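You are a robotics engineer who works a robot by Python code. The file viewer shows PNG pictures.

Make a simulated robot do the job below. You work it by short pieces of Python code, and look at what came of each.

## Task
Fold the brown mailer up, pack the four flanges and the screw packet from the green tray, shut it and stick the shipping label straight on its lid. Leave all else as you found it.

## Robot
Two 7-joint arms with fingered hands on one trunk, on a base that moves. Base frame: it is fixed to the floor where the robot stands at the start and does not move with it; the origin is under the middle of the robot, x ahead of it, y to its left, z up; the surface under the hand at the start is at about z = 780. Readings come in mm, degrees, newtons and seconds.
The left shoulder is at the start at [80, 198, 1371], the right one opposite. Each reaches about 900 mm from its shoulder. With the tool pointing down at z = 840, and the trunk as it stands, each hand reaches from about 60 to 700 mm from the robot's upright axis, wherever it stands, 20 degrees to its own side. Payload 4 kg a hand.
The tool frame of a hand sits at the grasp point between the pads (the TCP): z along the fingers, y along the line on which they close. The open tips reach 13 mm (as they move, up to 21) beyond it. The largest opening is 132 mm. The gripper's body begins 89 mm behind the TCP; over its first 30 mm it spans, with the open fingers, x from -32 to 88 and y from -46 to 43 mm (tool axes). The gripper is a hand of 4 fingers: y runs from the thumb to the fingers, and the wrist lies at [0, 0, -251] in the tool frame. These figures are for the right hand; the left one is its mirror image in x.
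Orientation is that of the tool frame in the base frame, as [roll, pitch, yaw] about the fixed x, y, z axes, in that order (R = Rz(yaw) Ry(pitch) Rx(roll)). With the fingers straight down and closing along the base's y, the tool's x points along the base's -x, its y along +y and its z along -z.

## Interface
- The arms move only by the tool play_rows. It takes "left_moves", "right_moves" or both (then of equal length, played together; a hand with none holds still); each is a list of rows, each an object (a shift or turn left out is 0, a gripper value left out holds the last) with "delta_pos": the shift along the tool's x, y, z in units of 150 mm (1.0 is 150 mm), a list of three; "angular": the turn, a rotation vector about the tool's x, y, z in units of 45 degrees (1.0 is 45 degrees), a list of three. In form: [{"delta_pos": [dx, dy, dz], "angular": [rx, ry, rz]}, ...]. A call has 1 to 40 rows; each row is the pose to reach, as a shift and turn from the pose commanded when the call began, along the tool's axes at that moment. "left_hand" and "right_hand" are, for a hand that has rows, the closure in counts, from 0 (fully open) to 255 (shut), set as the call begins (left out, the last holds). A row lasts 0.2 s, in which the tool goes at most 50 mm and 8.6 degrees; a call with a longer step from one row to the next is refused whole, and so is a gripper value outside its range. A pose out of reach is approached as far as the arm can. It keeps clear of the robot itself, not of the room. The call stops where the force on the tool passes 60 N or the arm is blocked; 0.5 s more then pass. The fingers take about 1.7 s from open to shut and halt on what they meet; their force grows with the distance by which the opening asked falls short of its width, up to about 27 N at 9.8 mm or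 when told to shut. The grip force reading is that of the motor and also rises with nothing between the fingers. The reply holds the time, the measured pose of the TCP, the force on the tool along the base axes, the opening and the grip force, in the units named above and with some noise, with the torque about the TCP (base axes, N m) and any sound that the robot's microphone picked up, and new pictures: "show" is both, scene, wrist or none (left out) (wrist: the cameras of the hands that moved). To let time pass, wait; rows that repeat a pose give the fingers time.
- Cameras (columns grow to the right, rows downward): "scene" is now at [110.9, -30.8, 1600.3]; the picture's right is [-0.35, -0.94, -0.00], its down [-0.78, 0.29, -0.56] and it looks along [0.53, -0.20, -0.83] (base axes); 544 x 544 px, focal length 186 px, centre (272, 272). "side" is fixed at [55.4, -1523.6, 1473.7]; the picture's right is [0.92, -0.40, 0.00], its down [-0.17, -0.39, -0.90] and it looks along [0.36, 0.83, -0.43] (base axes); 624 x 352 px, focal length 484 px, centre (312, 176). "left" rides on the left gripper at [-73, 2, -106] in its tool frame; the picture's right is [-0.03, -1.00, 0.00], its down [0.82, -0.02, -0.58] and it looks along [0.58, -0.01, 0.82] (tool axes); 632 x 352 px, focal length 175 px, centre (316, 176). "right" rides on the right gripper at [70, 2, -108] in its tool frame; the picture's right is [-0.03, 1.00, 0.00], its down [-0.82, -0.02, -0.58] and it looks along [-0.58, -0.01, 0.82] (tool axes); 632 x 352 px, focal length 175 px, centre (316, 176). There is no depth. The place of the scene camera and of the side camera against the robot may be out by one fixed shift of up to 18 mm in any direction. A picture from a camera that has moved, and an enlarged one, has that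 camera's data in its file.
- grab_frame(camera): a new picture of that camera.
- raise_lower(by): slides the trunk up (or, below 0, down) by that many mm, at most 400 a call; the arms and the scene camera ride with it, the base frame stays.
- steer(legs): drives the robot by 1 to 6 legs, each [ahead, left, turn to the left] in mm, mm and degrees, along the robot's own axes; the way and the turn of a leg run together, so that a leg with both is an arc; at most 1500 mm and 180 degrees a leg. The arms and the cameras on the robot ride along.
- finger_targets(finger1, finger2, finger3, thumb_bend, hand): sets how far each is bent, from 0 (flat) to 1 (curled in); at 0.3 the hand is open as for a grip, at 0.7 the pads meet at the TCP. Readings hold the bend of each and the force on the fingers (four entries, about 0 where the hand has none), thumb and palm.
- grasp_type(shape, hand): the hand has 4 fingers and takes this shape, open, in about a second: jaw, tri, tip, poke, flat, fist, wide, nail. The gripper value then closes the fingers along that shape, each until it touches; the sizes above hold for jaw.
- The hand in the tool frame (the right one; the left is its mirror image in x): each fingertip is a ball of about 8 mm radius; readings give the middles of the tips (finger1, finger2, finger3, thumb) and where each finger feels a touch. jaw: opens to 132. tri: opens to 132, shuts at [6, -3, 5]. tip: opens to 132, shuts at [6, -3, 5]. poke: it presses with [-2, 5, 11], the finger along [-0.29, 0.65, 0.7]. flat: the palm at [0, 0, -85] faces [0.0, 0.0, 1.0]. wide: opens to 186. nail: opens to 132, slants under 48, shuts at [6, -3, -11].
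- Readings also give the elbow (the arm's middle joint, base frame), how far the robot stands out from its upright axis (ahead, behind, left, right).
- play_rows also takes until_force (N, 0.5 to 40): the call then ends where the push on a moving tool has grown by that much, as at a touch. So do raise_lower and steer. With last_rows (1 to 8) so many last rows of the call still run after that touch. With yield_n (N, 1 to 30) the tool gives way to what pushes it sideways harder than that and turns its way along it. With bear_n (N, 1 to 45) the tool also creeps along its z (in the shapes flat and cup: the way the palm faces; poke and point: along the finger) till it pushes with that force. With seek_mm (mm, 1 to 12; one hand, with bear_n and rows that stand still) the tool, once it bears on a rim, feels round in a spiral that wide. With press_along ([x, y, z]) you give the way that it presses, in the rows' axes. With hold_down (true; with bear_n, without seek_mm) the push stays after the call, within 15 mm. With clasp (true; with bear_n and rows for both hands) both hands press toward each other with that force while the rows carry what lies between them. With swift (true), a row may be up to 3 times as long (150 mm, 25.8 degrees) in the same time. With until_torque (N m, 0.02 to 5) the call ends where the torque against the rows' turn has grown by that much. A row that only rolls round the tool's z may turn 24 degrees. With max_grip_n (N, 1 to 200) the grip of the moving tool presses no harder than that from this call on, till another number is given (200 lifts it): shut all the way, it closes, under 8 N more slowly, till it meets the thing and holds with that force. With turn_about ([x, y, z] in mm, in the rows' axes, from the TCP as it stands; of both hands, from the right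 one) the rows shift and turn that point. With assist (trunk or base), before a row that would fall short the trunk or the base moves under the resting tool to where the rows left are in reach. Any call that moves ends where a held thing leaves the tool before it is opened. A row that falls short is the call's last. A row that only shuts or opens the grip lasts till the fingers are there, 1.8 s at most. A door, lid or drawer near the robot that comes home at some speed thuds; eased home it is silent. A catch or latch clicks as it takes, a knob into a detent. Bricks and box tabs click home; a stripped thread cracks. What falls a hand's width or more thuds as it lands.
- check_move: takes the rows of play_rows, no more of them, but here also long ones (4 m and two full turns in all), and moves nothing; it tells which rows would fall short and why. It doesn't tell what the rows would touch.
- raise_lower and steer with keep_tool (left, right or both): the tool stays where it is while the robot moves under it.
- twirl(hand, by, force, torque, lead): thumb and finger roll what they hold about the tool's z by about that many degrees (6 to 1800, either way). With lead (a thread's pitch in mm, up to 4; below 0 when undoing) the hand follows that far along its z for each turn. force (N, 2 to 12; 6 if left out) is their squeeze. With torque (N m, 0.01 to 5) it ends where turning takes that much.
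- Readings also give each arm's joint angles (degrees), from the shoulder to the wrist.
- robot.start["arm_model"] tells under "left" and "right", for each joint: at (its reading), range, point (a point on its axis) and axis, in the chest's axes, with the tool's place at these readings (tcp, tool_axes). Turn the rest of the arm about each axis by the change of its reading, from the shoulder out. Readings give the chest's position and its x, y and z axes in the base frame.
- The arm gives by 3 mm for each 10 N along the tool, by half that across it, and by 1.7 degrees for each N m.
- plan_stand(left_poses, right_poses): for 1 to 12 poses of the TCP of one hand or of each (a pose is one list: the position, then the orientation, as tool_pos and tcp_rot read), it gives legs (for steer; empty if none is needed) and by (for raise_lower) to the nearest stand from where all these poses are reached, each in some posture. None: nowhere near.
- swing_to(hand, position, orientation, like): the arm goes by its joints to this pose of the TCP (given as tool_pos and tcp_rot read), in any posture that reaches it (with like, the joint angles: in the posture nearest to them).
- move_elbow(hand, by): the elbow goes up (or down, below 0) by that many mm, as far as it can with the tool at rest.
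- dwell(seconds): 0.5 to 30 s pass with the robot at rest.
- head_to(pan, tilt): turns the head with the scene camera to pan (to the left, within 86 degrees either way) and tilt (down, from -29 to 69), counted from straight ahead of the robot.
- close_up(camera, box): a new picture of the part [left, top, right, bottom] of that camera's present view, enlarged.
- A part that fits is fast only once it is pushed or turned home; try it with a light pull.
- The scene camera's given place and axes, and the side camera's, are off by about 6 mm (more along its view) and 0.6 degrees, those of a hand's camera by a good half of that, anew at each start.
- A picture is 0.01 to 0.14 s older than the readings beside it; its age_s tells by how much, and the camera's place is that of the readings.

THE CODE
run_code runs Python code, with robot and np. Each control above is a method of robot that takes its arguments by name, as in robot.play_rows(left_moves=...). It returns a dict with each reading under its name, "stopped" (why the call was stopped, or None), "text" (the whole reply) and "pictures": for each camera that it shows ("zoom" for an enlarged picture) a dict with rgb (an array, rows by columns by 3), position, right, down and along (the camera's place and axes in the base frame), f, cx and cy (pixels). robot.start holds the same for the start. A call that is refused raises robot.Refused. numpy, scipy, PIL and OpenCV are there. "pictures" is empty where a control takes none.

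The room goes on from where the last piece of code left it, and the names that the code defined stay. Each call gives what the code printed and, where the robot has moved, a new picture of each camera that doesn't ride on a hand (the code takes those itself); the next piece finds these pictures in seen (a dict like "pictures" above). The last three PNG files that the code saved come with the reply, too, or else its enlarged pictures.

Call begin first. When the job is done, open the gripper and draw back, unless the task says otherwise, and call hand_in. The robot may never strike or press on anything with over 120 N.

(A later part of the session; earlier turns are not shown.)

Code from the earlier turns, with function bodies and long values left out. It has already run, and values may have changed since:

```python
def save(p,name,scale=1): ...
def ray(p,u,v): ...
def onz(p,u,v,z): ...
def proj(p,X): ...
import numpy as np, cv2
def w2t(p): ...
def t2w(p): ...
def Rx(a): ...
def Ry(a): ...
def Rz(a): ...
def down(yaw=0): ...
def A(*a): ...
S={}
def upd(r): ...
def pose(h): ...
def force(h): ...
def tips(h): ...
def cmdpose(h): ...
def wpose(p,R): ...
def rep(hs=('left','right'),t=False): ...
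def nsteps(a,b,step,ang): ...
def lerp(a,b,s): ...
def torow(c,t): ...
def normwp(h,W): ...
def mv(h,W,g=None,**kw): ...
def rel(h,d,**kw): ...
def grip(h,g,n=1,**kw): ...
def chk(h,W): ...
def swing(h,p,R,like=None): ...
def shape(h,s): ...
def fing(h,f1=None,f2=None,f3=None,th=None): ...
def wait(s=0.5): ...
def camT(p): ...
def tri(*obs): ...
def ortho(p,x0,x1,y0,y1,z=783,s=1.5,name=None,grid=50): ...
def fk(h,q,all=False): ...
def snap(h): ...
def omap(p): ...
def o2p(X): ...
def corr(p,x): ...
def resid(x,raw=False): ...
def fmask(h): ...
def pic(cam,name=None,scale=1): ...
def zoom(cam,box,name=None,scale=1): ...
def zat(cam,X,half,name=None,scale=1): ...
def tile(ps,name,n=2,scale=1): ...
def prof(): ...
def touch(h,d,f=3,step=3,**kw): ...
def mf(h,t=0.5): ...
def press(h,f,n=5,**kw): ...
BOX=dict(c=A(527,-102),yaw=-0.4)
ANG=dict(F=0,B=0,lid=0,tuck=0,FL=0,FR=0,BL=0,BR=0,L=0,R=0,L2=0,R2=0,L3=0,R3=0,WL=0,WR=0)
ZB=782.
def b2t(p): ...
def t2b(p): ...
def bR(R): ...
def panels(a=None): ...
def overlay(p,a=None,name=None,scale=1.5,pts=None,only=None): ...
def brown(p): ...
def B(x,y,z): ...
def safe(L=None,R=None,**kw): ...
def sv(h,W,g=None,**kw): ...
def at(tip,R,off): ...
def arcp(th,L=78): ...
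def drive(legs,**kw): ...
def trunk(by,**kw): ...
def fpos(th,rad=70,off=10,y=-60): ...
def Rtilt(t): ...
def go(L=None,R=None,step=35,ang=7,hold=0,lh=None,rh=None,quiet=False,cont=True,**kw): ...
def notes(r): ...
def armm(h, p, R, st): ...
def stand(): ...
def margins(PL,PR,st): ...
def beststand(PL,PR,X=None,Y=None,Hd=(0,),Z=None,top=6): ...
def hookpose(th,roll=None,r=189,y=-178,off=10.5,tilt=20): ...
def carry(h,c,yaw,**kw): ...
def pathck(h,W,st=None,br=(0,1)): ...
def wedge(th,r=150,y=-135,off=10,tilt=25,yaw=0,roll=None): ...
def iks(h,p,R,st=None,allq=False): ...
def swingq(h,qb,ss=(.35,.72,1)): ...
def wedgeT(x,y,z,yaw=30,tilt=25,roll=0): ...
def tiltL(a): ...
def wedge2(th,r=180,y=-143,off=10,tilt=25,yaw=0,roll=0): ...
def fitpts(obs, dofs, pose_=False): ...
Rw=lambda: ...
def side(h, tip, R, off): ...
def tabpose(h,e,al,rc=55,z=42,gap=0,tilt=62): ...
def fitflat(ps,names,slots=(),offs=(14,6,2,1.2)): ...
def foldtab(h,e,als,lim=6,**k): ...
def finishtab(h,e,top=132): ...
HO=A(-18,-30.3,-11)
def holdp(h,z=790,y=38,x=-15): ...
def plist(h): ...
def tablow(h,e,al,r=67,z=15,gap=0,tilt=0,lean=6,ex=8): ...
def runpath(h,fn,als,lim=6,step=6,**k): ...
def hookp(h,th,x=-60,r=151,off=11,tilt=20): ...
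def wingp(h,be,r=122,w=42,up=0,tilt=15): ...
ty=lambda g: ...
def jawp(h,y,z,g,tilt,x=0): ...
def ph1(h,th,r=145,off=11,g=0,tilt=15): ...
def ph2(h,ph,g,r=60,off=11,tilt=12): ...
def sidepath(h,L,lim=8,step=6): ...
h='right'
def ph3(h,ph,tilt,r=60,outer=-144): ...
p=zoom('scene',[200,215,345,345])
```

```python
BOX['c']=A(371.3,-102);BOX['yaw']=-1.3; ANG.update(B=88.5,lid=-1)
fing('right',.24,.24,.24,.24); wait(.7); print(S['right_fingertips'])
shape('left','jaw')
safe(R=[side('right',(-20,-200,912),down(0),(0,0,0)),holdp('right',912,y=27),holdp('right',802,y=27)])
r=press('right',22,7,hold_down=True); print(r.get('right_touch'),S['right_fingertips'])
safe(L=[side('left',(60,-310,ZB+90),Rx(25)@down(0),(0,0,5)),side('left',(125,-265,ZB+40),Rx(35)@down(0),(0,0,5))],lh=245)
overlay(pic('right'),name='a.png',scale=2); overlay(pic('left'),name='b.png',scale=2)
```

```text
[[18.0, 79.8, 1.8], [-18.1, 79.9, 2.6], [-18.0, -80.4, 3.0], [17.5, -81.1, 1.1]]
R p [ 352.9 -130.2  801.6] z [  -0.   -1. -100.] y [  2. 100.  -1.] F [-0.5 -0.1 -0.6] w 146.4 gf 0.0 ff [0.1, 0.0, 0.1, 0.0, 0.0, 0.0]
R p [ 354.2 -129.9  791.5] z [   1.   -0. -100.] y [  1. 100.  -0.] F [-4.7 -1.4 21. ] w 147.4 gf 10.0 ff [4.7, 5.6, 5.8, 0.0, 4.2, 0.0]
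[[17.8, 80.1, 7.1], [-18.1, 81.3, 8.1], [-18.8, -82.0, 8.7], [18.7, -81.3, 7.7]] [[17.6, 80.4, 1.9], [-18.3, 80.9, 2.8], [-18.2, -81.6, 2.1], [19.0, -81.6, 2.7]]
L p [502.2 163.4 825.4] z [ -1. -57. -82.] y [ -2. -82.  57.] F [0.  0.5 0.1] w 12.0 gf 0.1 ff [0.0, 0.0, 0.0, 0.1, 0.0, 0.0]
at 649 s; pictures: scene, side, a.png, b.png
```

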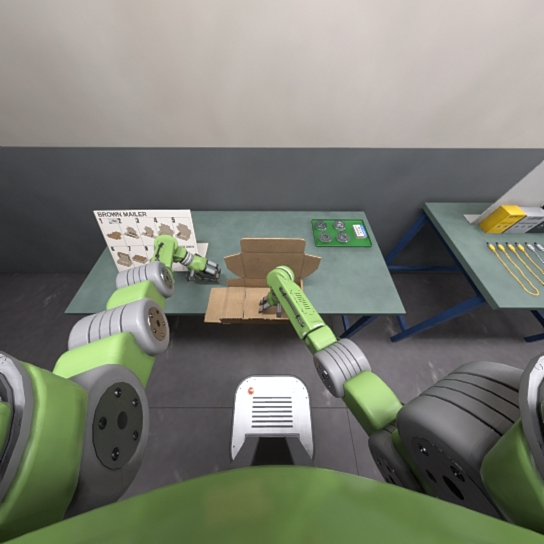

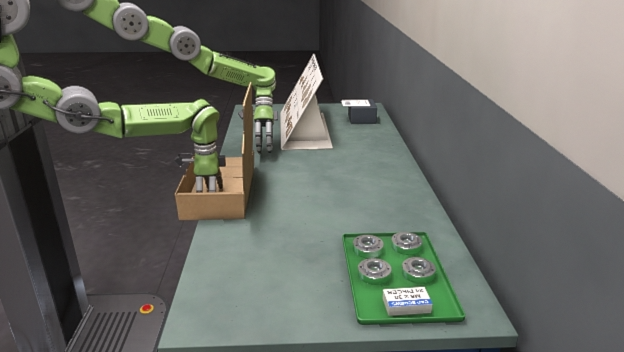

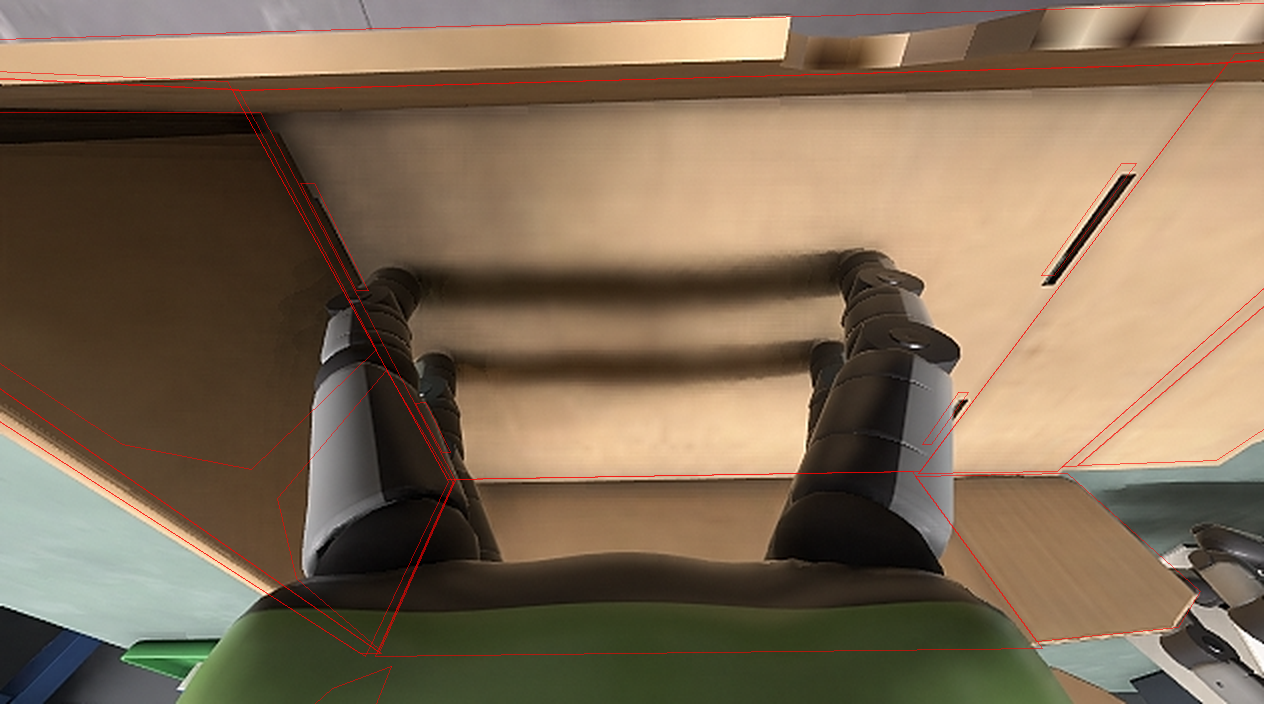

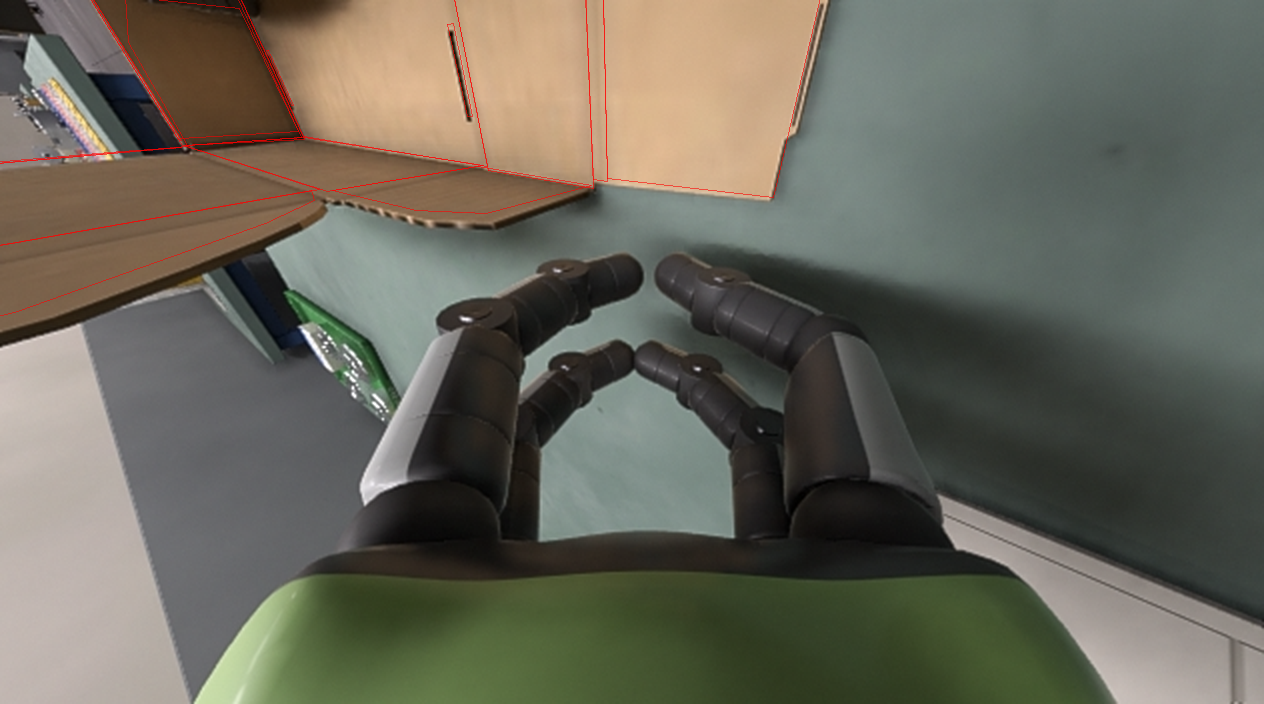

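```python
BOX['c']=A(373.3,-101.5)
h='left'
sv(h,tabpose(h,1,0,gap=10,rc=60,z=17,tilt=35),step=12)
ok=foldtab(h,1,(10,20,30,40,50,60),rc=60,z=17,tilt=35)
if ok: ok=finishtab(h,1,134)
ANG['BL']=130 if ok else 30
a=overlay(pic('left'))
if ok:
    sv(h,[tabpose(h,1,al,z=36) for al in (115,100,85)]+[tabpose(h,1,85,gap=45,z=36)],step=8); ANG['BL']=90
tile([a,overlay(zat('scene',B(0,130,820),130),scale=1.3)],'a.png',1)
```

```text
L p [503.8  86.6 803. ] z [ -1. -57. -82.] y [ -2. -82.  57.] F [-0.2  0.7 -1.8] w 5.4 gf 0.0 ff [0.0, 0.0, 0.0, 0.0, 0.1, 0.1]
10 [ 0.7 -0.3  0.2] [0.9, 0.1, 0.0, 0.0, 0.1, 0.1] [[-27.0, 35.2, -20.7], None, None, None]
20 [ 1.7  0.1 -0.1] [1.2, 0.0, 0.0, 0.1, 0.1, 0.1] [[-26.0, 31.7, -8.7], None, None, None]
30 [ 0.5  0.6 -0.1] [0.9, 0.0, 0.1, 0.0, 0.0, 0.0] [[-25.6, 32.9, -6.9], None, None, None]
40 [ 0.3  0.6 -0.1] [0.8, 0.0, 0.0, 0.1, 0.0, 0.0] [[-24.5, 33.1, -5.5], None, None, None]
50 [ 0.3  0.8 -0.4] [0.9, 0.0, 0.0, 0.0, 0.0, 0.0] [[-23.1, 32.7, -5.6], None, None, None]
60 [0.4 0.2 0.1] [0.6, 0.0, 0.0, 0.0, 0.0, 0.0] [[-21.4, 33.4, -4.9], None, None, None]
72 [0.1 0.7 0.1] [0.5, 0.1, 0.1, 0.0, 0.0, 0.1] [[-21.0, 33.5, -3.3], None, None, None]
85 [-0.1  0.2 -0. ] [0.6, 0.1, 0.1, 0.0, 0.0, 0.1] [[-21.1, 15.9, 11.4], None, None, None]
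100 [0.1 1.6 0. ] [0.0, 1.2, 0.0, 0.1, 0.1, 0.1] [None, [22.2, 14.1, 10.9], None, None]
115 [-0.3  1.2 -0. ] [0.0, 0.9, 0.0, 0.0, 0.0, 0.0] [None, [23.1, 10.1, 14.6], None, None]
134 [-0.2  1.3 -0.1] [0.1, 1.1, 0.0, 0.0, 0.0, 0.0] [None, [22.7, 8.5, 13.4], None, None]
L p [415.2  97.6 822.2] z [ -2. -88. -47.] y [ -1. -47.  88.] F [ 0.2  0.3 -0.8] w 5.0 gf 0.0 ff [0.0, 0.0, 0.1, 0.0, 0.1, 0.0]
at 672 s; pictures: scene, side, a.png
```

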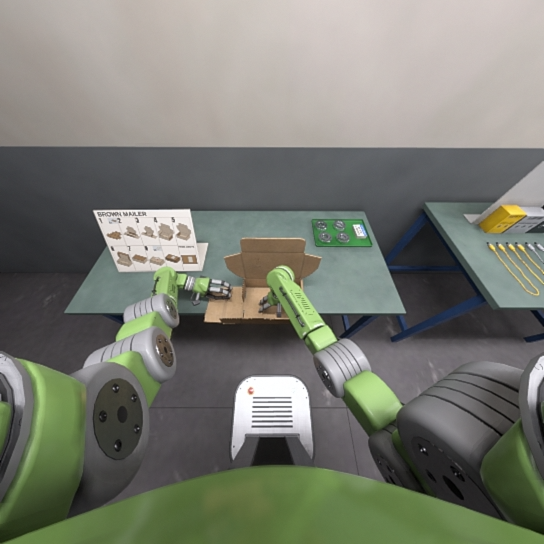

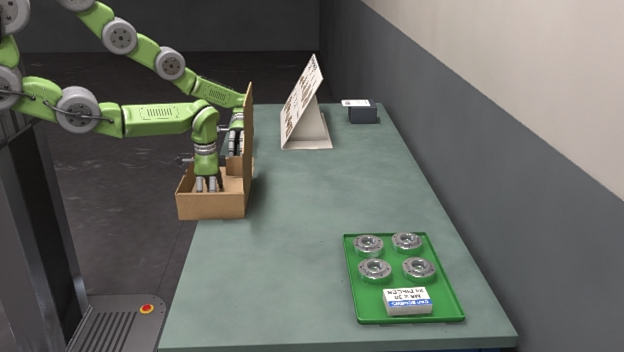

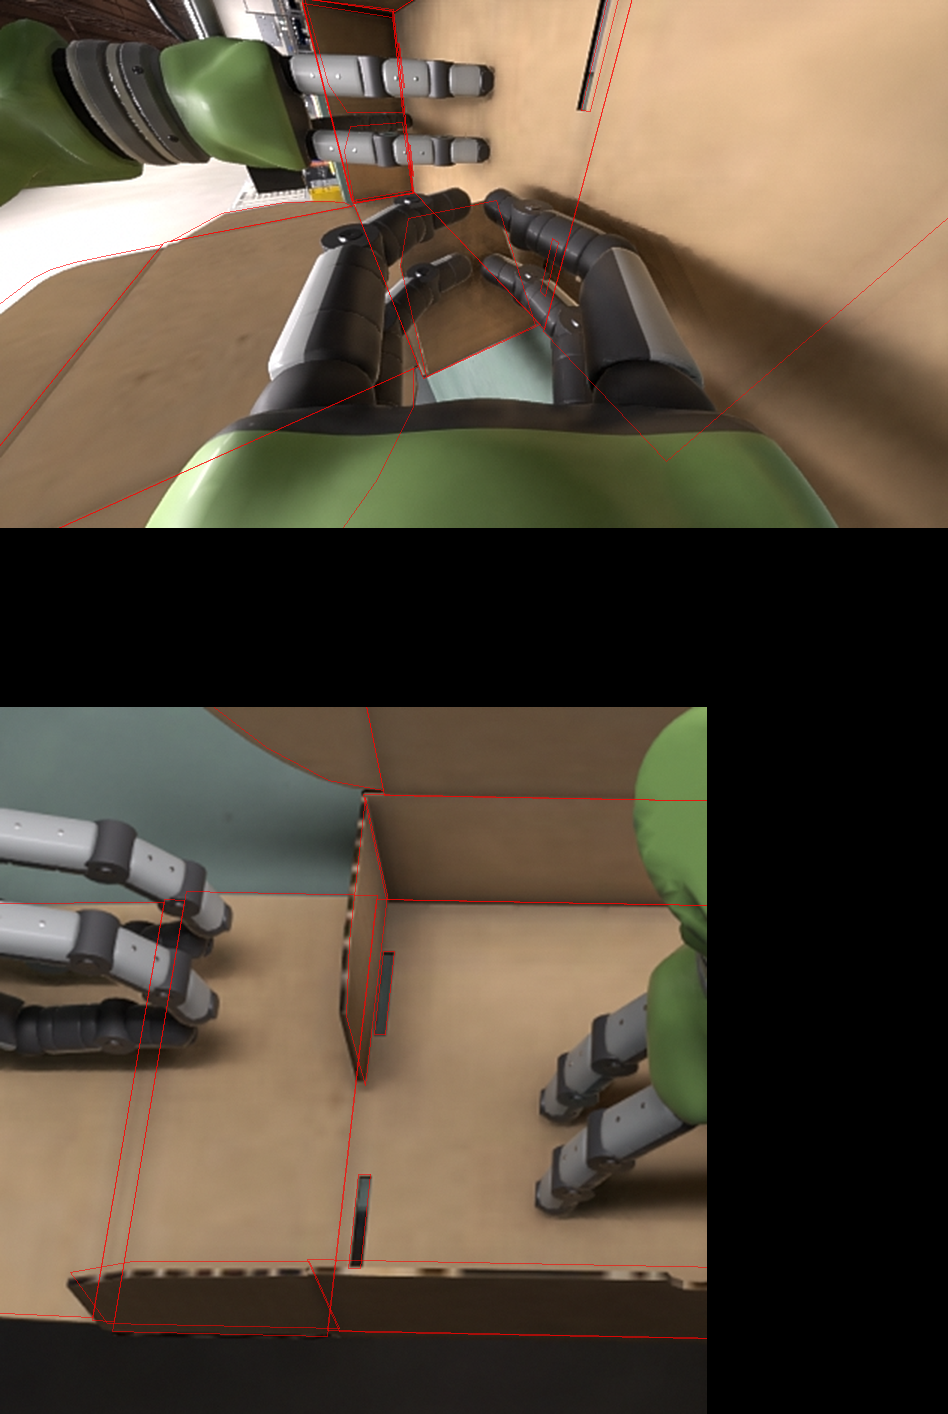

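```python
sv(h,[side(h,(20,-265,ZB+50),Rx(45)@down(0),(0,0,5)),side(h,(-132,-265,ZB+45),Rx(35)@down(0),(0,0,5)),tabpose(h,-1,0,gap=12,rc=60,z=17,tilt=35)],step=20)
ok=foldtab(h,-1,(10,20,30,40,50,60),rc=60,z=17,tilt=35,lim=5)
if ok: ok=finishtab(h,-1,137)
ANG['FL']=132 if ok else 30
a=overlay(pic('left'))
if ok:
    sv(h,[tabpose(h,-1,al,z=36) for al in (115,100,85)]+[tabpose(h,-1,85,gap=45,z=36)],step=8); ANG['FL']=90
tile([a,overlay(zat('scene',B(0,130,820),130),scale=1.3)],'a.png',1)
```

```text
L p [249.8  91.9 803.7] z [ -2. -57. -82.] y [ -1. -82.  57.] F [ 0.1 -0.1  0.1] w 5.0 gf 0.1 ff [0.1, 0.0, 0.0, 0.0, 0.0, 0.0]
10 [-1.2 -0.1  0.2] [0.0, 1.0, 0.1, 0.0, 0.0, 0.1] [None, [25.6, 33.2, -16.9], None, None]
20 [-1.2  0.2 -0.1] [0.1, 1.1, 0.1, 0.0, 0.1, 0.0] [None, [26.7, 29.8, -7.3], None, None]
30 [-0.7  0.3 -0.3] [0.0, 0.8, 0.0, 0.0, 0.0, 0.0] [None, [25.2, 32.1, -5.3], None, None]
40 [-0.4  1.1  0. ] [0.0, 0.8, 0.0, 0.0, 0.1, 0.1] [None, [24.2, 31.5, -6.6], None, None]
50 [-0.3  0.6  0.3] [0.1, 0.8, 0.1, 0.0, 0.0, 0.0] [None, [23.2, 34.8, -5.4], None, None]
60 [ 0.1  0.7 -0.5] [0.0, 0.8, 0.1, 0.1, 0.0, 0.1] [None, [22.2, 34.1, -5.1], None, None]
72 [-0.1  0.9  0.1] [0.0, 0.7, 0.1, 0.1, 0.0, 0.0] [None, [20.9, 32.7, -3.7], None, None]
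85 [0.2 0.3 0. ] [0.0, 0.6, 0.0, 0.0, 0.0, 0.0] [None, [23.3, 15.3, 10.0], None, None]
100 [ 0.4  1.1 -0.5] [1.2, 0.0, 0.0, 0.0, 0.0, 0.0] [[-21.6, 12.8, 10.5], None, None, None]
115 [ 0.3  1.1 -0.4] [1.2, 0.0, 0.1, 0.0, 0.1, 0.1] [[-22.7, 11.2, 15.8], None, None, None]
137 [ 0.5  1.2 -0. ] [1.2, 0.0, 0.1, 0.0, 0.0, 0.0] [[-22.5, 8.1, 14.0], None, None, None]
L p [342.6  98.3 820.9] z [ -2. -88. -47.] y [ -2. -47.  88.] F [ 0.5 -0.1  0.3] w 5.1 gf 0.0 ff [0.1, 0.1, 0.0, 0.0, 0.0, 0.0]
at 696 s; pictures: scene, side, a.png
```

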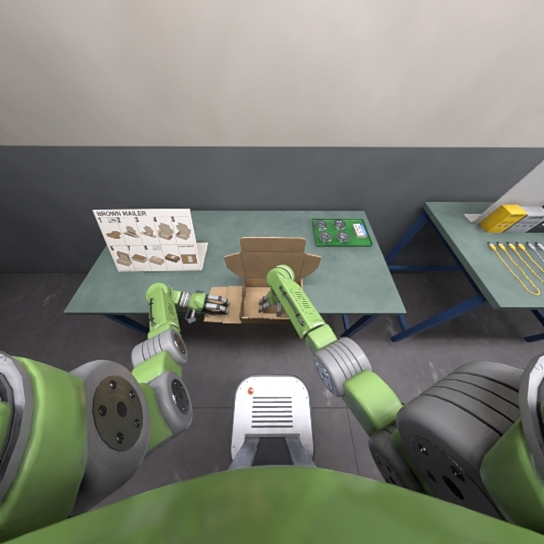

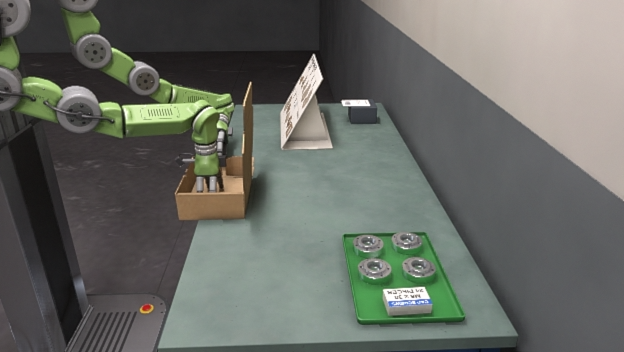

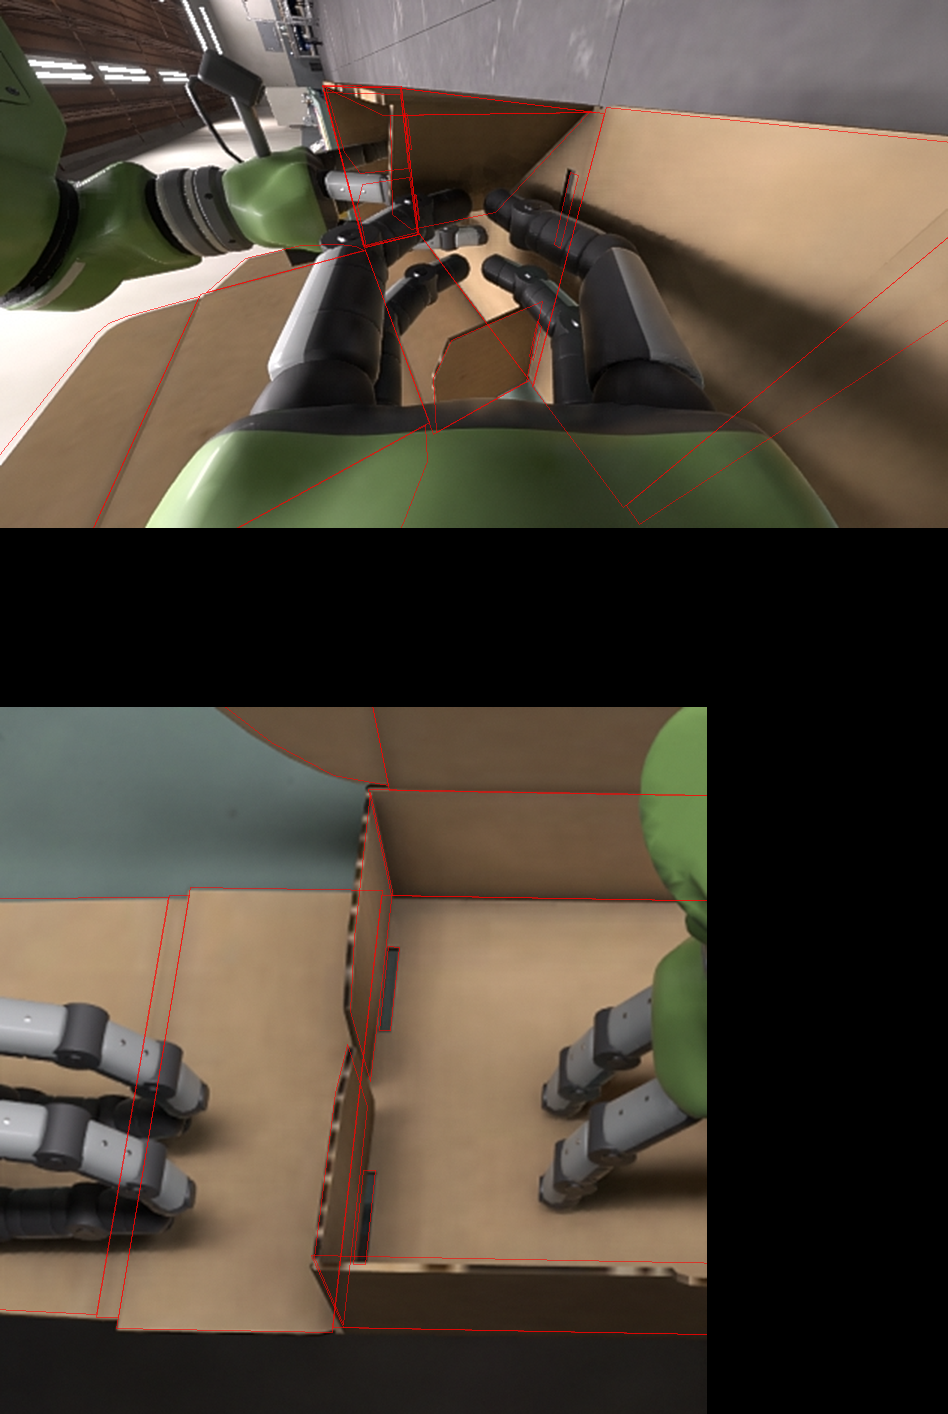

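```python
sv(h,side(h,(-66,-340,ZB+70),Rx(22)@down(0),(0,0,5)))
shape(h,'nail'); grip(h,170,3); fing(h,f1=1,f2=1); wait(2.5); print(S['left_fingertips'])
assert S['left_fingertips'][0][2]<-38
sv(h,[side(h,(-66,-335,ZB+50),Rx(20)@down(0),HO),hookp(h,0,x=-66,r=190,off=15)],step=15)
sv(h,hookp(h,0,x=-66,r=150,off=15),step=8)
a=overlay(pic(h))
xs={5:-66,12:-66,20:-55,30:-35,40:-15,50:0,60:0,72:0}
ok=runpath(h,lambda t:hookp(h,t,x=xs[t],r=150),list(xs),lim=6,step=8)
ANG.update(L=66,L2=6,L3=6)
b=overlay(pic(h))
if ok:
    sv(h,[hookp(h,t,x=0,r=150) for t in (60,48,36,30)],step=8); sv(h,hookp(h,28,x=0,r=200),step=10); ANG.update(L=37,L2=0,L3=0)
tile([a,b,overlay(pic(h))],'a.png',1)
```

```text
L p [313.3 241.6 857.6] z [ -1. -38. -93.] y [ -2. -93.  38.] F [-0.3  0.2 -0.7] w 5.1 gf 0.0 ff [0.0, 0.1, 0.0, 0.0, 0.0, 0.1]
L p [313.4 241.3 857.4] z [ -1. -38. -93.] y [ -2. -93.  38.] F [-0.1 -0.9  0.7] w 42.3 gf 0.1 ff [0.0, 0.1, 0.0, 0.1, 0.0, 0.0]
[[-17.8, -21.0, -44.4], [17.8, -22.6, -44.8], [18.1, -29.9, -10.9], [-18.6, -31.0, -10.9]]
L p [293.8 193.1 766.6] z [ -1. -35. -94.] y [ -2. -94.  35.] F [ 0.5 -0.5 -0.3] w 19.0 gf 0.0 ff [0.1, 0.1, 0.0, 0.0, 0.1, 0.1]
L p [294.2 151.3 765.9] z [ -1. -34. -94.] y [ -2. -94.  34.] F [-0.7  0.1 -0.6] w 19.0 gf 0.1 ff [0.0, 0.0, 0.0, 0.0, 0.0, 0.1]
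5 [ 0.4 -0.3 -0.3] [0.0, 0.0, 0.3, 0.0, 0.0, 0.1] [None, None, [18.0, -29.3, -18.6], None]
12 [-0.1  0.1 -0.4] [0.1, 0.0, 0.4, 0.1, 0.1, 0.0] [None, None, [17.6, -25.7, -16.9], None]
20 [-0.5  0.6 -0.6] [0.1, 0.0, 0.7, 0.1, 0.0, 0.1] [None, None, [18.0, -26.2, -14.9], None]
30 [-0.6  0.  -1.2] [0.0, 0.1, 0.4, 0.1, 0.7, 0.0] [None, None, [18.1, -25.1, -15.4], [-17.5, -24.5, -14.5]]
40 [-0.7  1.1 -1. ] [0.0, 0.0, 0.6, 0.0, 0.7, 0.1] [None, None, [17.7, -24.3, -13.2], [-18.1, -23.5, -13.8]]
50 [-0.3  0.9 -0.5] [0.1, 0.0, 0.4, 0.1, 0.6, 0.0] [None, None, [18.2, -24.2, -11.9], [-18.6, -24.3, -11.4]]
60 [ 0.1  0.8 -0.2] [0.0, 0.1, 0.4, 0.0, 0.4, 0.0] [None, None, [17.5, -23.7, -10.4], [-18.1, -22.8, -11.1]]
72 [ 0.4  0.5 -0.7] [0.0, 0.0, 0.5, 0.0, 0.2, 0.0] [None, None, [18.3, -23.3, -9.5], [-18.4, -22.6, -9.1]]
L p [360.9 136.3 849.1] z [ -1. -34. -94.] y [ -2. -94.  34.] F [-0.1  0.5  1.7] w 19.0 gf 0.0 ff [0.0, 0.0, 0.0, 0.1, 0.0, 0.0]
L p [360.9 182.5 868.3] z [ -1. -34. -94.] y [ -2. -94.  34.] F [ 0.1 -0.2 -0.1] w 19.0 gf 0.0 ff [0.0, 0.0, 0.0, 0.1, 0.0, 0.1]
at 727 s; pictures: scene, side, a.png
```

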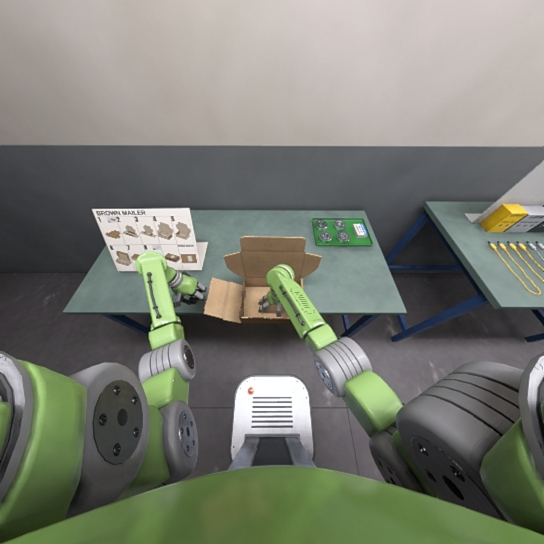

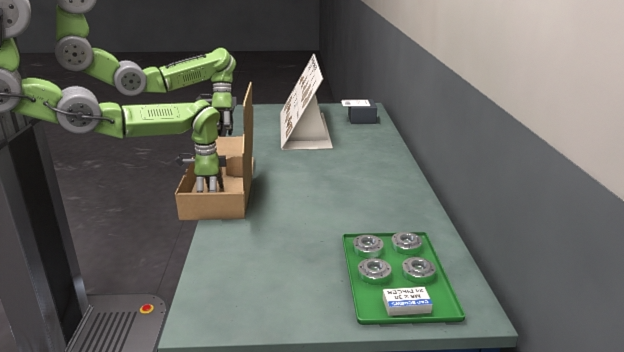

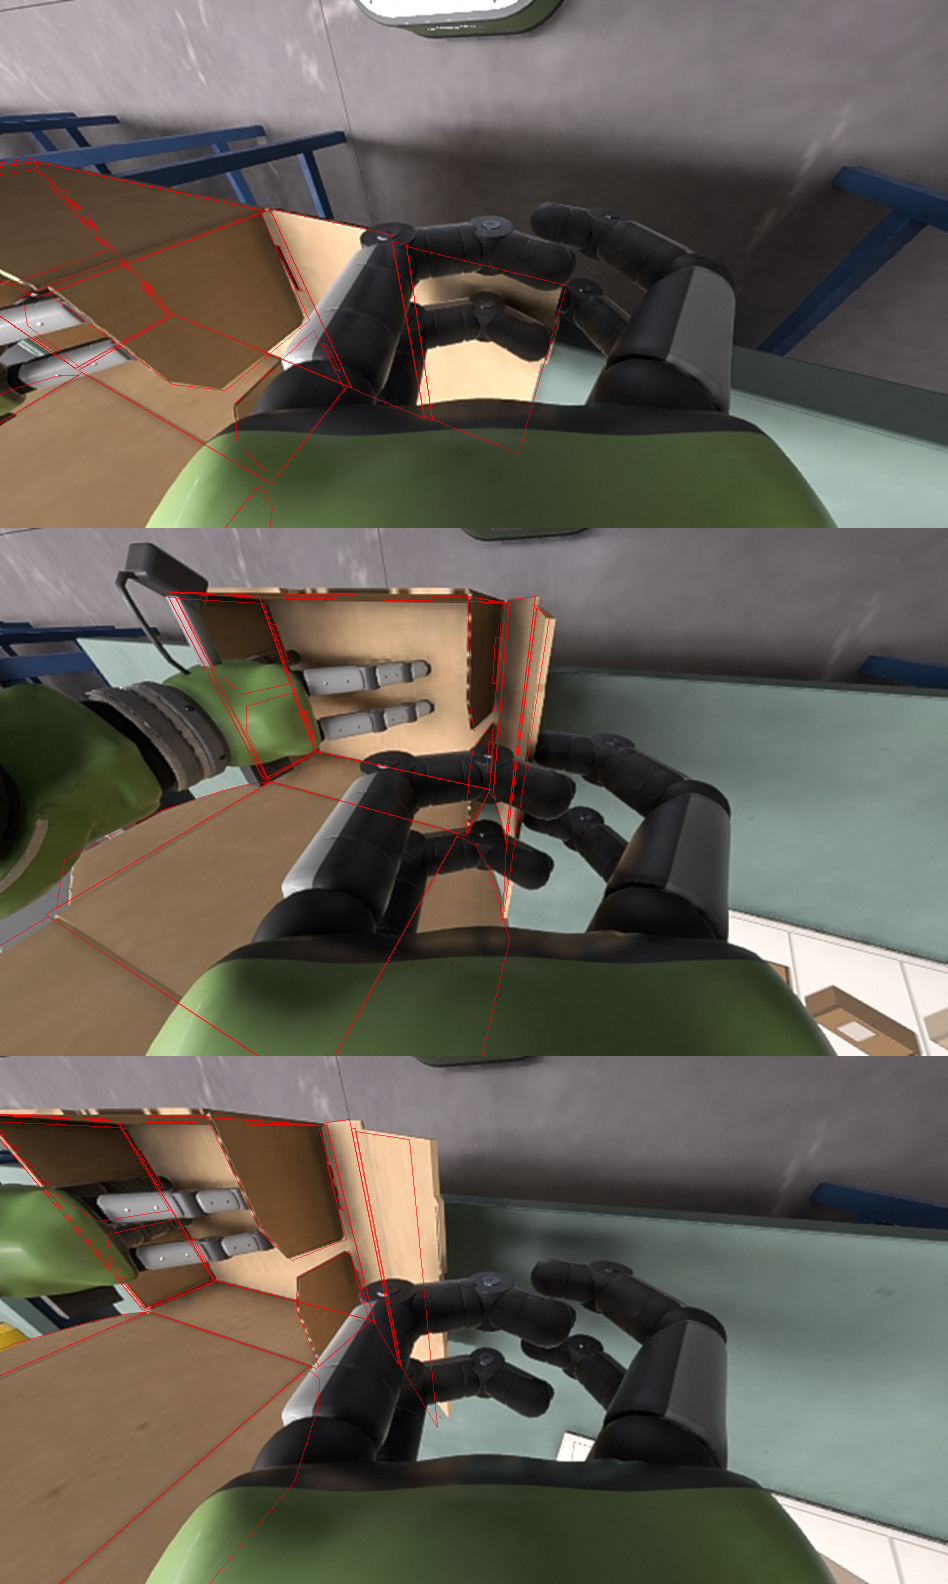

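```python
sv(h,hookp(h,28,x=0,r=245),step=15)
shape(h,'jaw'); wait(.7)
sv(h,[jawp(h,-315,90,0,15),jawp(h,-298,68,0,15)],g=0,step=15)
ok=runpath(h,lambda t:ph1(h,t),(33,40,48,58,68,78,88,96),lim=5,step=8)
if ok: ok=sidepath(h,[(ph2(h,ph,g,r=r_,tilt=t_),g,ph) for ph,g,r_,t_ in [(20,30,62,15),(26,60,61,15),(33,90,60,14),(42,115,60,13),(55,130,60,12),(70,130,60,12),(85,130,60,12)]])
ANG.update(L=90,L2=50,L3=37)
overlay(pic(h),name='a.png',scale=2); overlay(pic('right'),name='b.png',scale=2)
```

```text
L p [363.6 222.9 885.8] z [ -1. -34. -94.] y [ -2. -94.  34.] F [-0.4  0.3 -0.3] w 19.0 gf 0.0 ff [0.0, 0.0, 0.0, 0.1, 0.0, 0.0]
L p [381.2 269.2 834.9] z [  0. -26. -96.] y [ -3. -96.  26.] F [ 0.1 -0.7  0.1] w 132.2 gf 0.0 ff [0.1, 0.1, 0.1, 0.0, 0.0, 0.0]
33 [ 0.5  0.2 -0.1] [0.0, 0.0, 0.1, 0.0, 0.0, 0.1] None
40 [0.2 0.3 0. ] [0.0, 0.4, 0.1, 0.1, 0.1, 0.0] [None, [17.6, 79.8, -17.4], None, None]
48 [-0.1  0.4  0.3] [0.0, 0.3, 0.0, 0.0, 0.0, 0.0] [None, [17.6, 78.9, -14.0], None, None]
58 [ 0.2  0.2 -0.3] [0.0, 0.4, 0.0, 0.0, 0.0, 0.0] [None, [18.5, 78.6, -11.7], None, None]
68 [ 0.4  1.1 -0.2] [0.0, 0.8, 0.0, 0.0, 0.0, 0.0] [None, [18.2, 81.5, 3.9], None, None]
78 [ 0.1  0.8 -0.1] [0.0, 0.7, 0.0, 0.0, 0.0, 0.0] [None, [21.0, 82.6, 7.5], None, None]
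88 [-0.1  0.7 -0. ] [0.0, 0.8, 0.0, 0.0, 0.0, 0.1] [None, [22.2, 80.9, 11.0], None, None]
96 [0.3 1.2 0.2] [0.0, 1.0, 0.0, 0.0, 0.0, 0.0] [None, [21.2, 80.1, 11.6], None, None]
20 30 [0.  1.6 0.1] 116.9 [0.7, 1.0, 0.0, 0.1, 0.0, 0.0] [[-18.4, 58.7, -8.1], None, None, None]
26 60 [-0.1  2.2  0.3] 103.5 [0.7, 1.1, 0.1, 0.0, 0.0, 0.1] [[-17.8, 54.5, 11.3], [18.1, 54.3, 11.3], None, None]
33 90 [-0.1  2.6  0.5] 84.9 [1.2, 1.2, 0.0, 0.0, 0.1, 0.1] [[-17.6, 51.7, 11.4], [17.0, 52.4, 11.2], None, None]
42 115 [-0.   2.5  0.6] 73.3 [1.1, 1.1, 0.1, 0.0, 0.1, 0.0] [[-16.4, 42.9, 14.9], [21.1, 41.6, 14.0], None, None]
55 130 [-0.2  1.3  1.2] 66.7 [0.0, 1.6, 0.0, 0.0, 0.1, 0.0] [None, [19.2, 46.1, 15.9], None, None]
70 130 [0.4 1.1 1.9] 64.4 [0.1, 2.1, 0.0, 0.0, 0.0, 0.1] [[-17.5, 39.9, 14.4], [20.7, 40.5, 13.7], None, None]
85 130 [-0.1  1.1  2. ] 65.0 [1.0, 0.9, 0.1, 0.1, 0.0, 0.0] [[-18.0, 41.1, 13.4], [20.0, 43.5, 13.9], None, None]
at 758 s; pictures: scene, side, a.png, b.png
```

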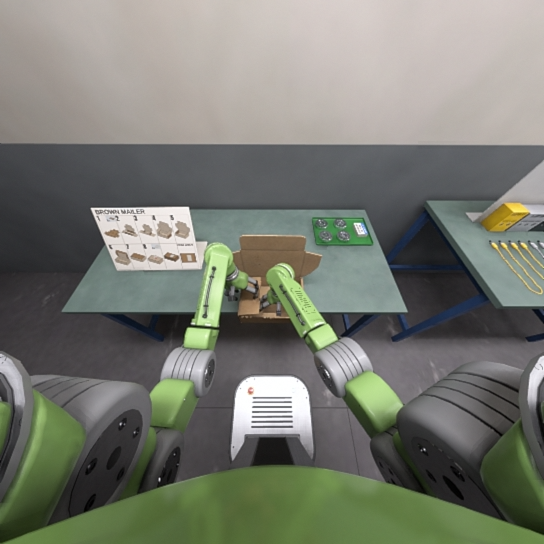

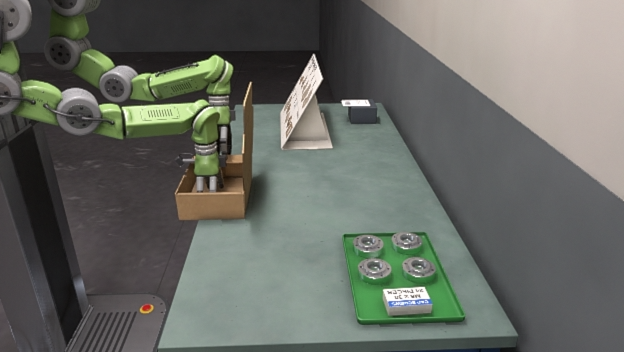

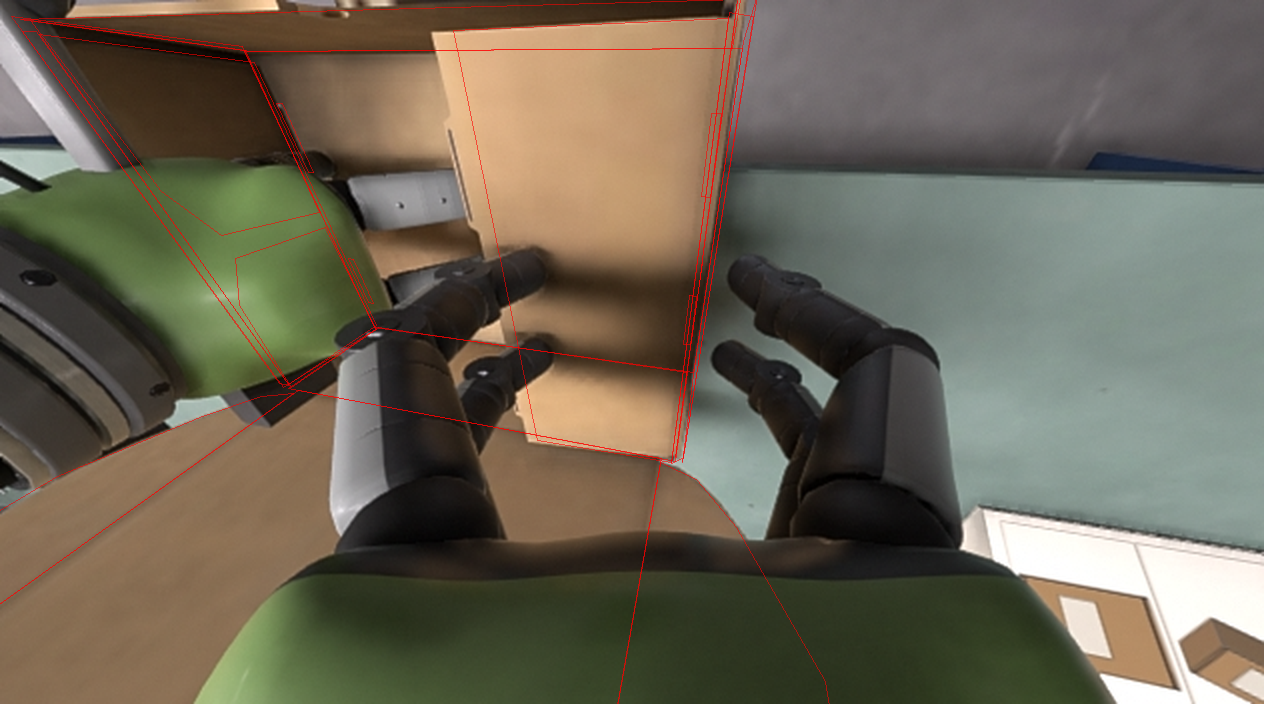

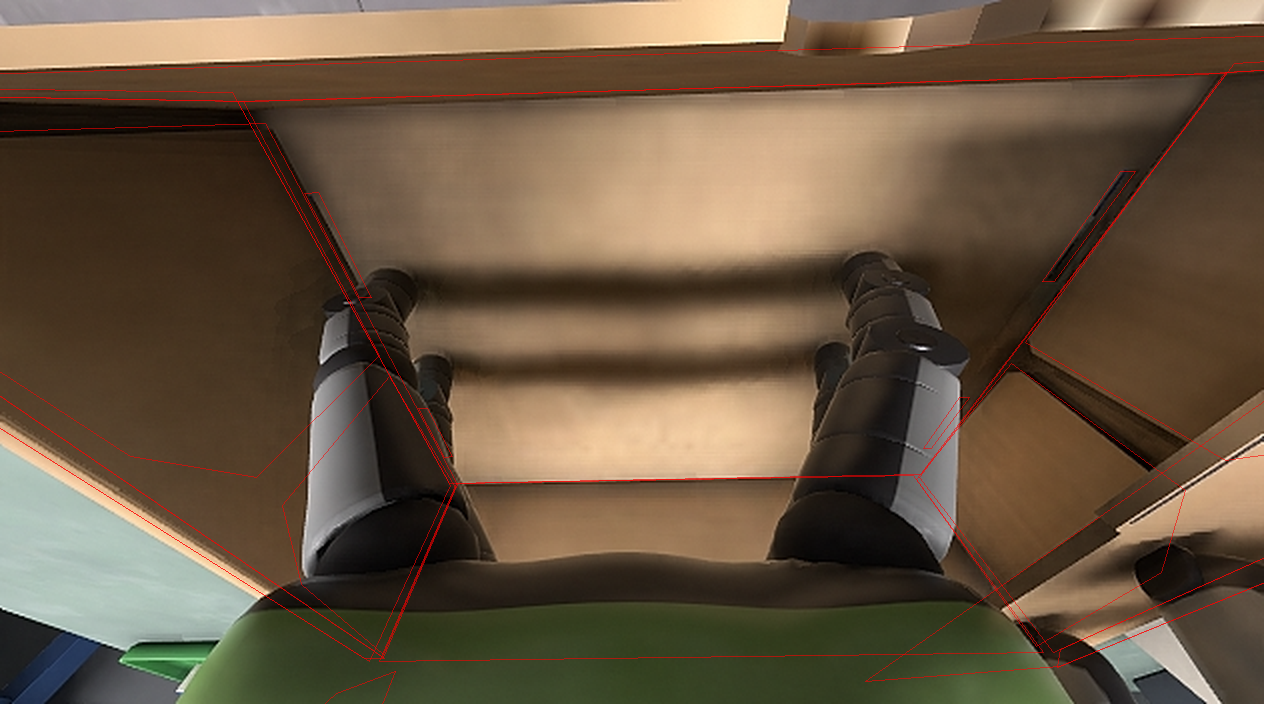

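```python
ok=sidepath(h,[ph3(h,ph,t_) for ph,t_ in [(97,12),(109,11),(121,9),(133,7),(145,4),(155,2),(163,0),(170,0)]],lim=13)
if ok:
    sv(h,ph3(h,176,0)[0],g=255,step=3,hold=4,max_grip_n=20); print(S['left_fingertips'])
pic('left','a.png',2); pic('right','b.png',2)
```

```text
97 138 [-0.  -0.8  1.5] 61.1 [1.2, 0.5, 0.0, 0.0, 0.0, 0.0] [[-19.3, 42.2, 15.3], None, None, None]
109 139 [-0.   0.4  1.7] 60.2 [1.3, 0.0, 0.1, 0.0, 0.0, 0.1] [[-17.7, 37.8, 14.1], None, None, None]
121 146 [ 0.3 -0.3  1.3] 57.4 [1.0, 0.6, 0.0, 0.0, 0.0, 0.0] [[-19.7, 33.0, 11.8], [17.9, 33.6, 11.8], None, None]
133 158 [0.3 1.1 3. ] 49.1 [0.8, 1.0, 0.2, 0.0, 0.0, 0.0] [[-18.1, 26.7, 8.9], [17.7, 26.4, 9.2], [17.4, -23.3, 4.3], [-16.9, -22.3, 5.7]]
145 174 [-0.2  0.2  2.6] 42.2 [1.0, 0.8, 0.1, 0.1, 0.0, 0.0] [[-17.7, 21.4, 8.4], [18.3, 21.4, 8.1], [17.3, -18.8, 3.7], [-17.7, -18.9, 3.6]]
155 189 [-0.1  1.   2.6] 31.5 [0.4, 1.1, 0.8, 0.0, 0.3, 0.0] [[-17.3, 14.3, 6.2], [18.2, 13.8, 5.7], [17.7, -14.3, 4.3], [-17.5, -14.1, 4.2]]
163 203 [-2.   0.   1.7] 28.3 [1.1, 1.1, 1.4, 0.1, 0.4, 0.1] [[-18.4, 12.2, 5.9], [18.1, 12.7, 6.2], [17.8, -13.4, 3.8], [-17.9, -12.1, 3.9]]
170 216 [-2.7 -6.4  7.5] 27.3 [13.5, 13.8, 10.1, 0.0, 9.9, 0.0] [[-18.2, 13.3, 4.0], [18.2, 12.7, 5.2], [18.6, -11.0, 2.8], [-18.4, -10.9, 2.3]]
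L p [376.7  25.4 812.7] z [   1.   -0. -100.] y [  -2. -100.    0.] F [ 0.4 -9.4 11. ] w 25.4 gf 20.1 ff [15.6, 15.6, 11.7, 0.1, 9.0, 0.0]
[[-18.6, 13.9, 0.2], [18.5, 14.7, 0.6], [18.1, -12.7, 2.4], [-18.0, -11.5, 1.7]]
at 774 s; pictures: scene, side, a.png, b.png
```

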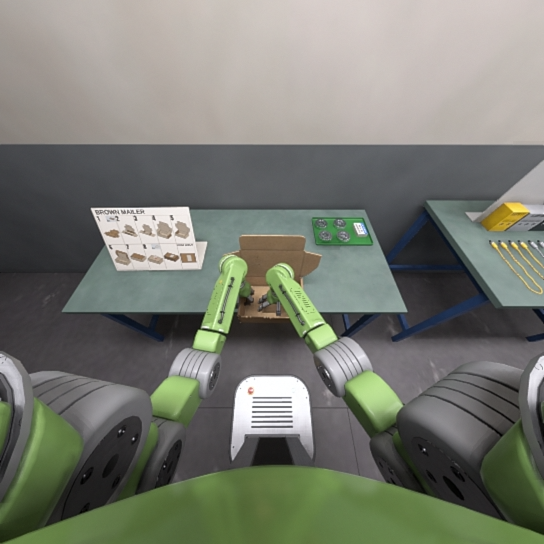

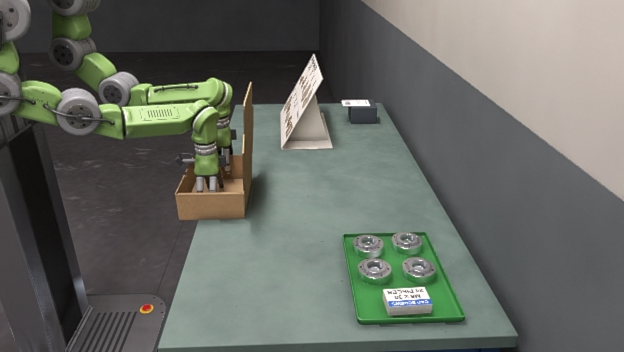

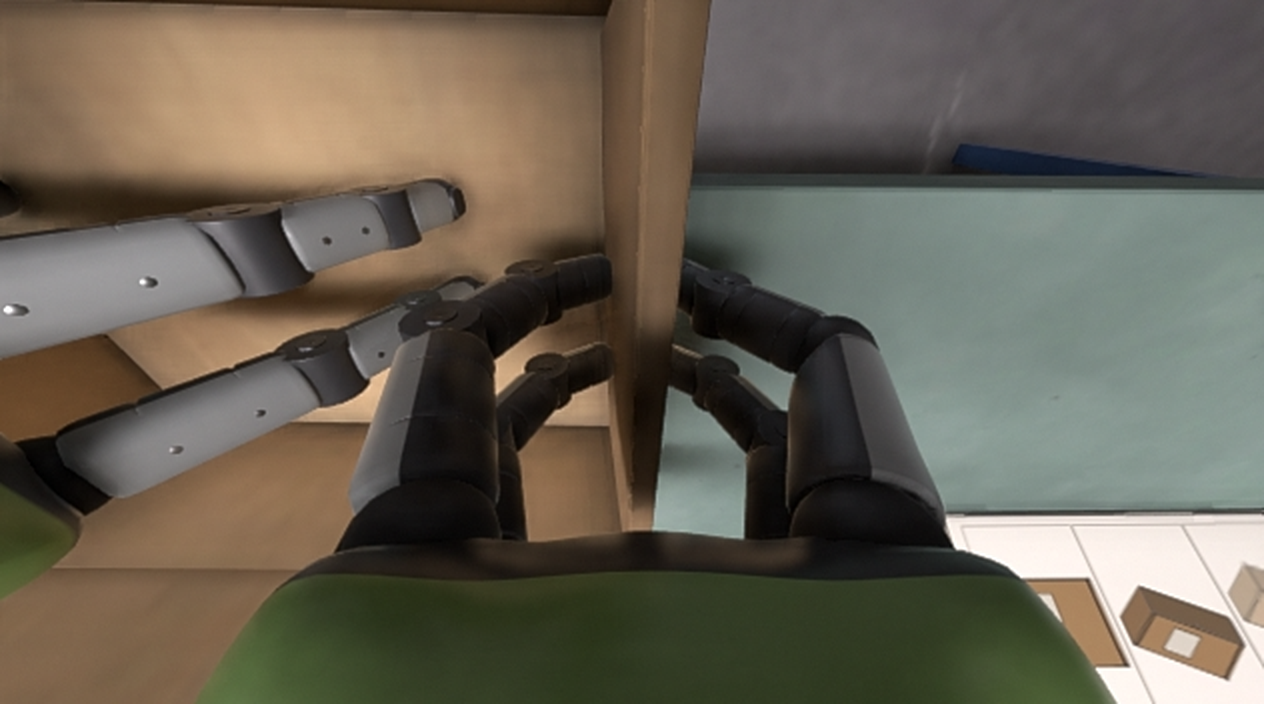

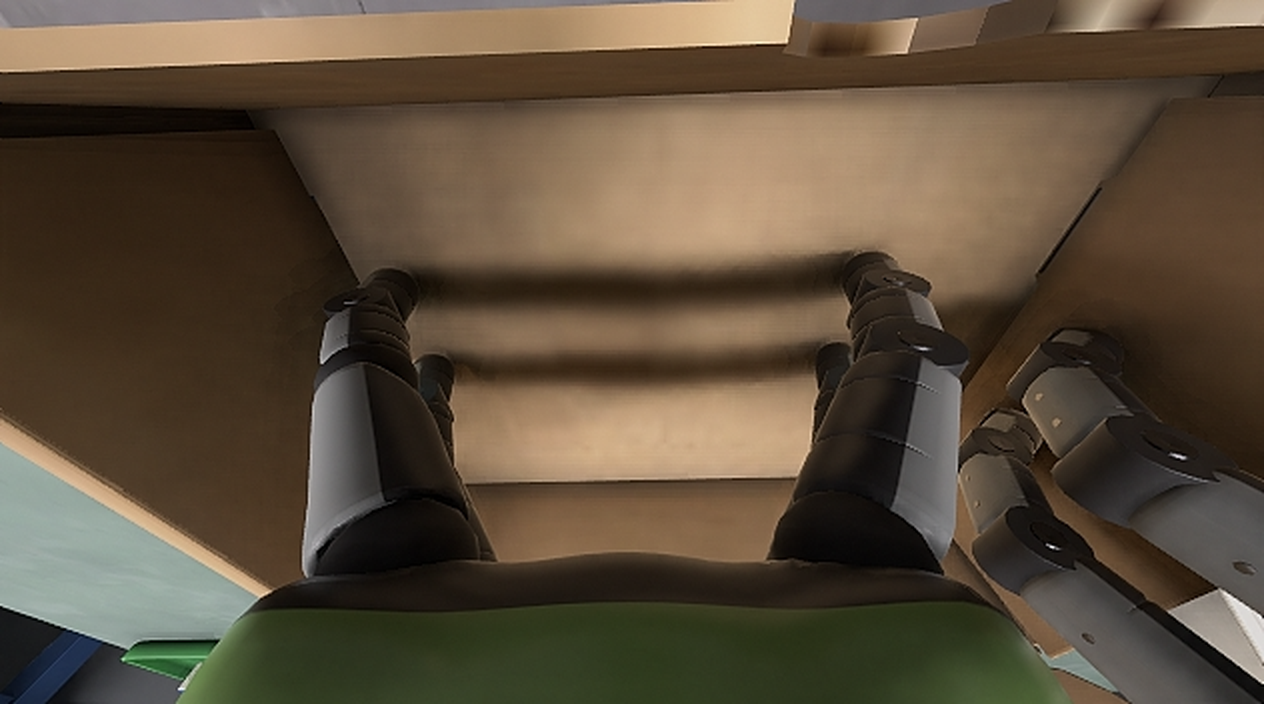

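```python
for d in [(0,0,2.5),(0,1,2),(0,1,1.5)]:
    r=rel(h,d,step=1.5,hold=2); print(S['left_fingertips'][0],S['left_fingertips'][3])
    if 'click' in r['text']: break
pic('left','a.png',2); pic('right','b.png',2)
```

```text
L p [376.8  28.6 811.8] z [   1.    1. -100.] y [  -2. -100.   -1.] F [ 1.8 -5.6  4.3] w 22.1 gf 19.9 ff [11.3, 12.2, 11.3, 0.1, 6.6, 0.0]
[-18.3, 10.8, 1.9] [-17.8, -10.1, -0.5]
L p [376.6  28.8 812.1] z [   0.    1. -100.] y [  -2. -100.   -1.] F [ 3.9 -5.9  0.9] w 21.9 gf 19.2 ff [10.9, 11.9, 10.2, 0.1, 6.0, 0.1]
[-18.3, 10.8, 1.9] [-18.2, -9.7, 0.4]
L p [376.6  28.9 812.3] z [   1.    1. -100.] y [  -2. -100.   -1.] F [ 2.7 -7.1  0.1] w 21.6 gf 20.1 ff [10.8, 11.8, 9.8, 0.0, 5.6, 0.1]
[-18.3, 10.8, 1.9] [-18.2, -9.7, 0.4]
at 777 s; pictures: scene, side, a.png, b.png
```

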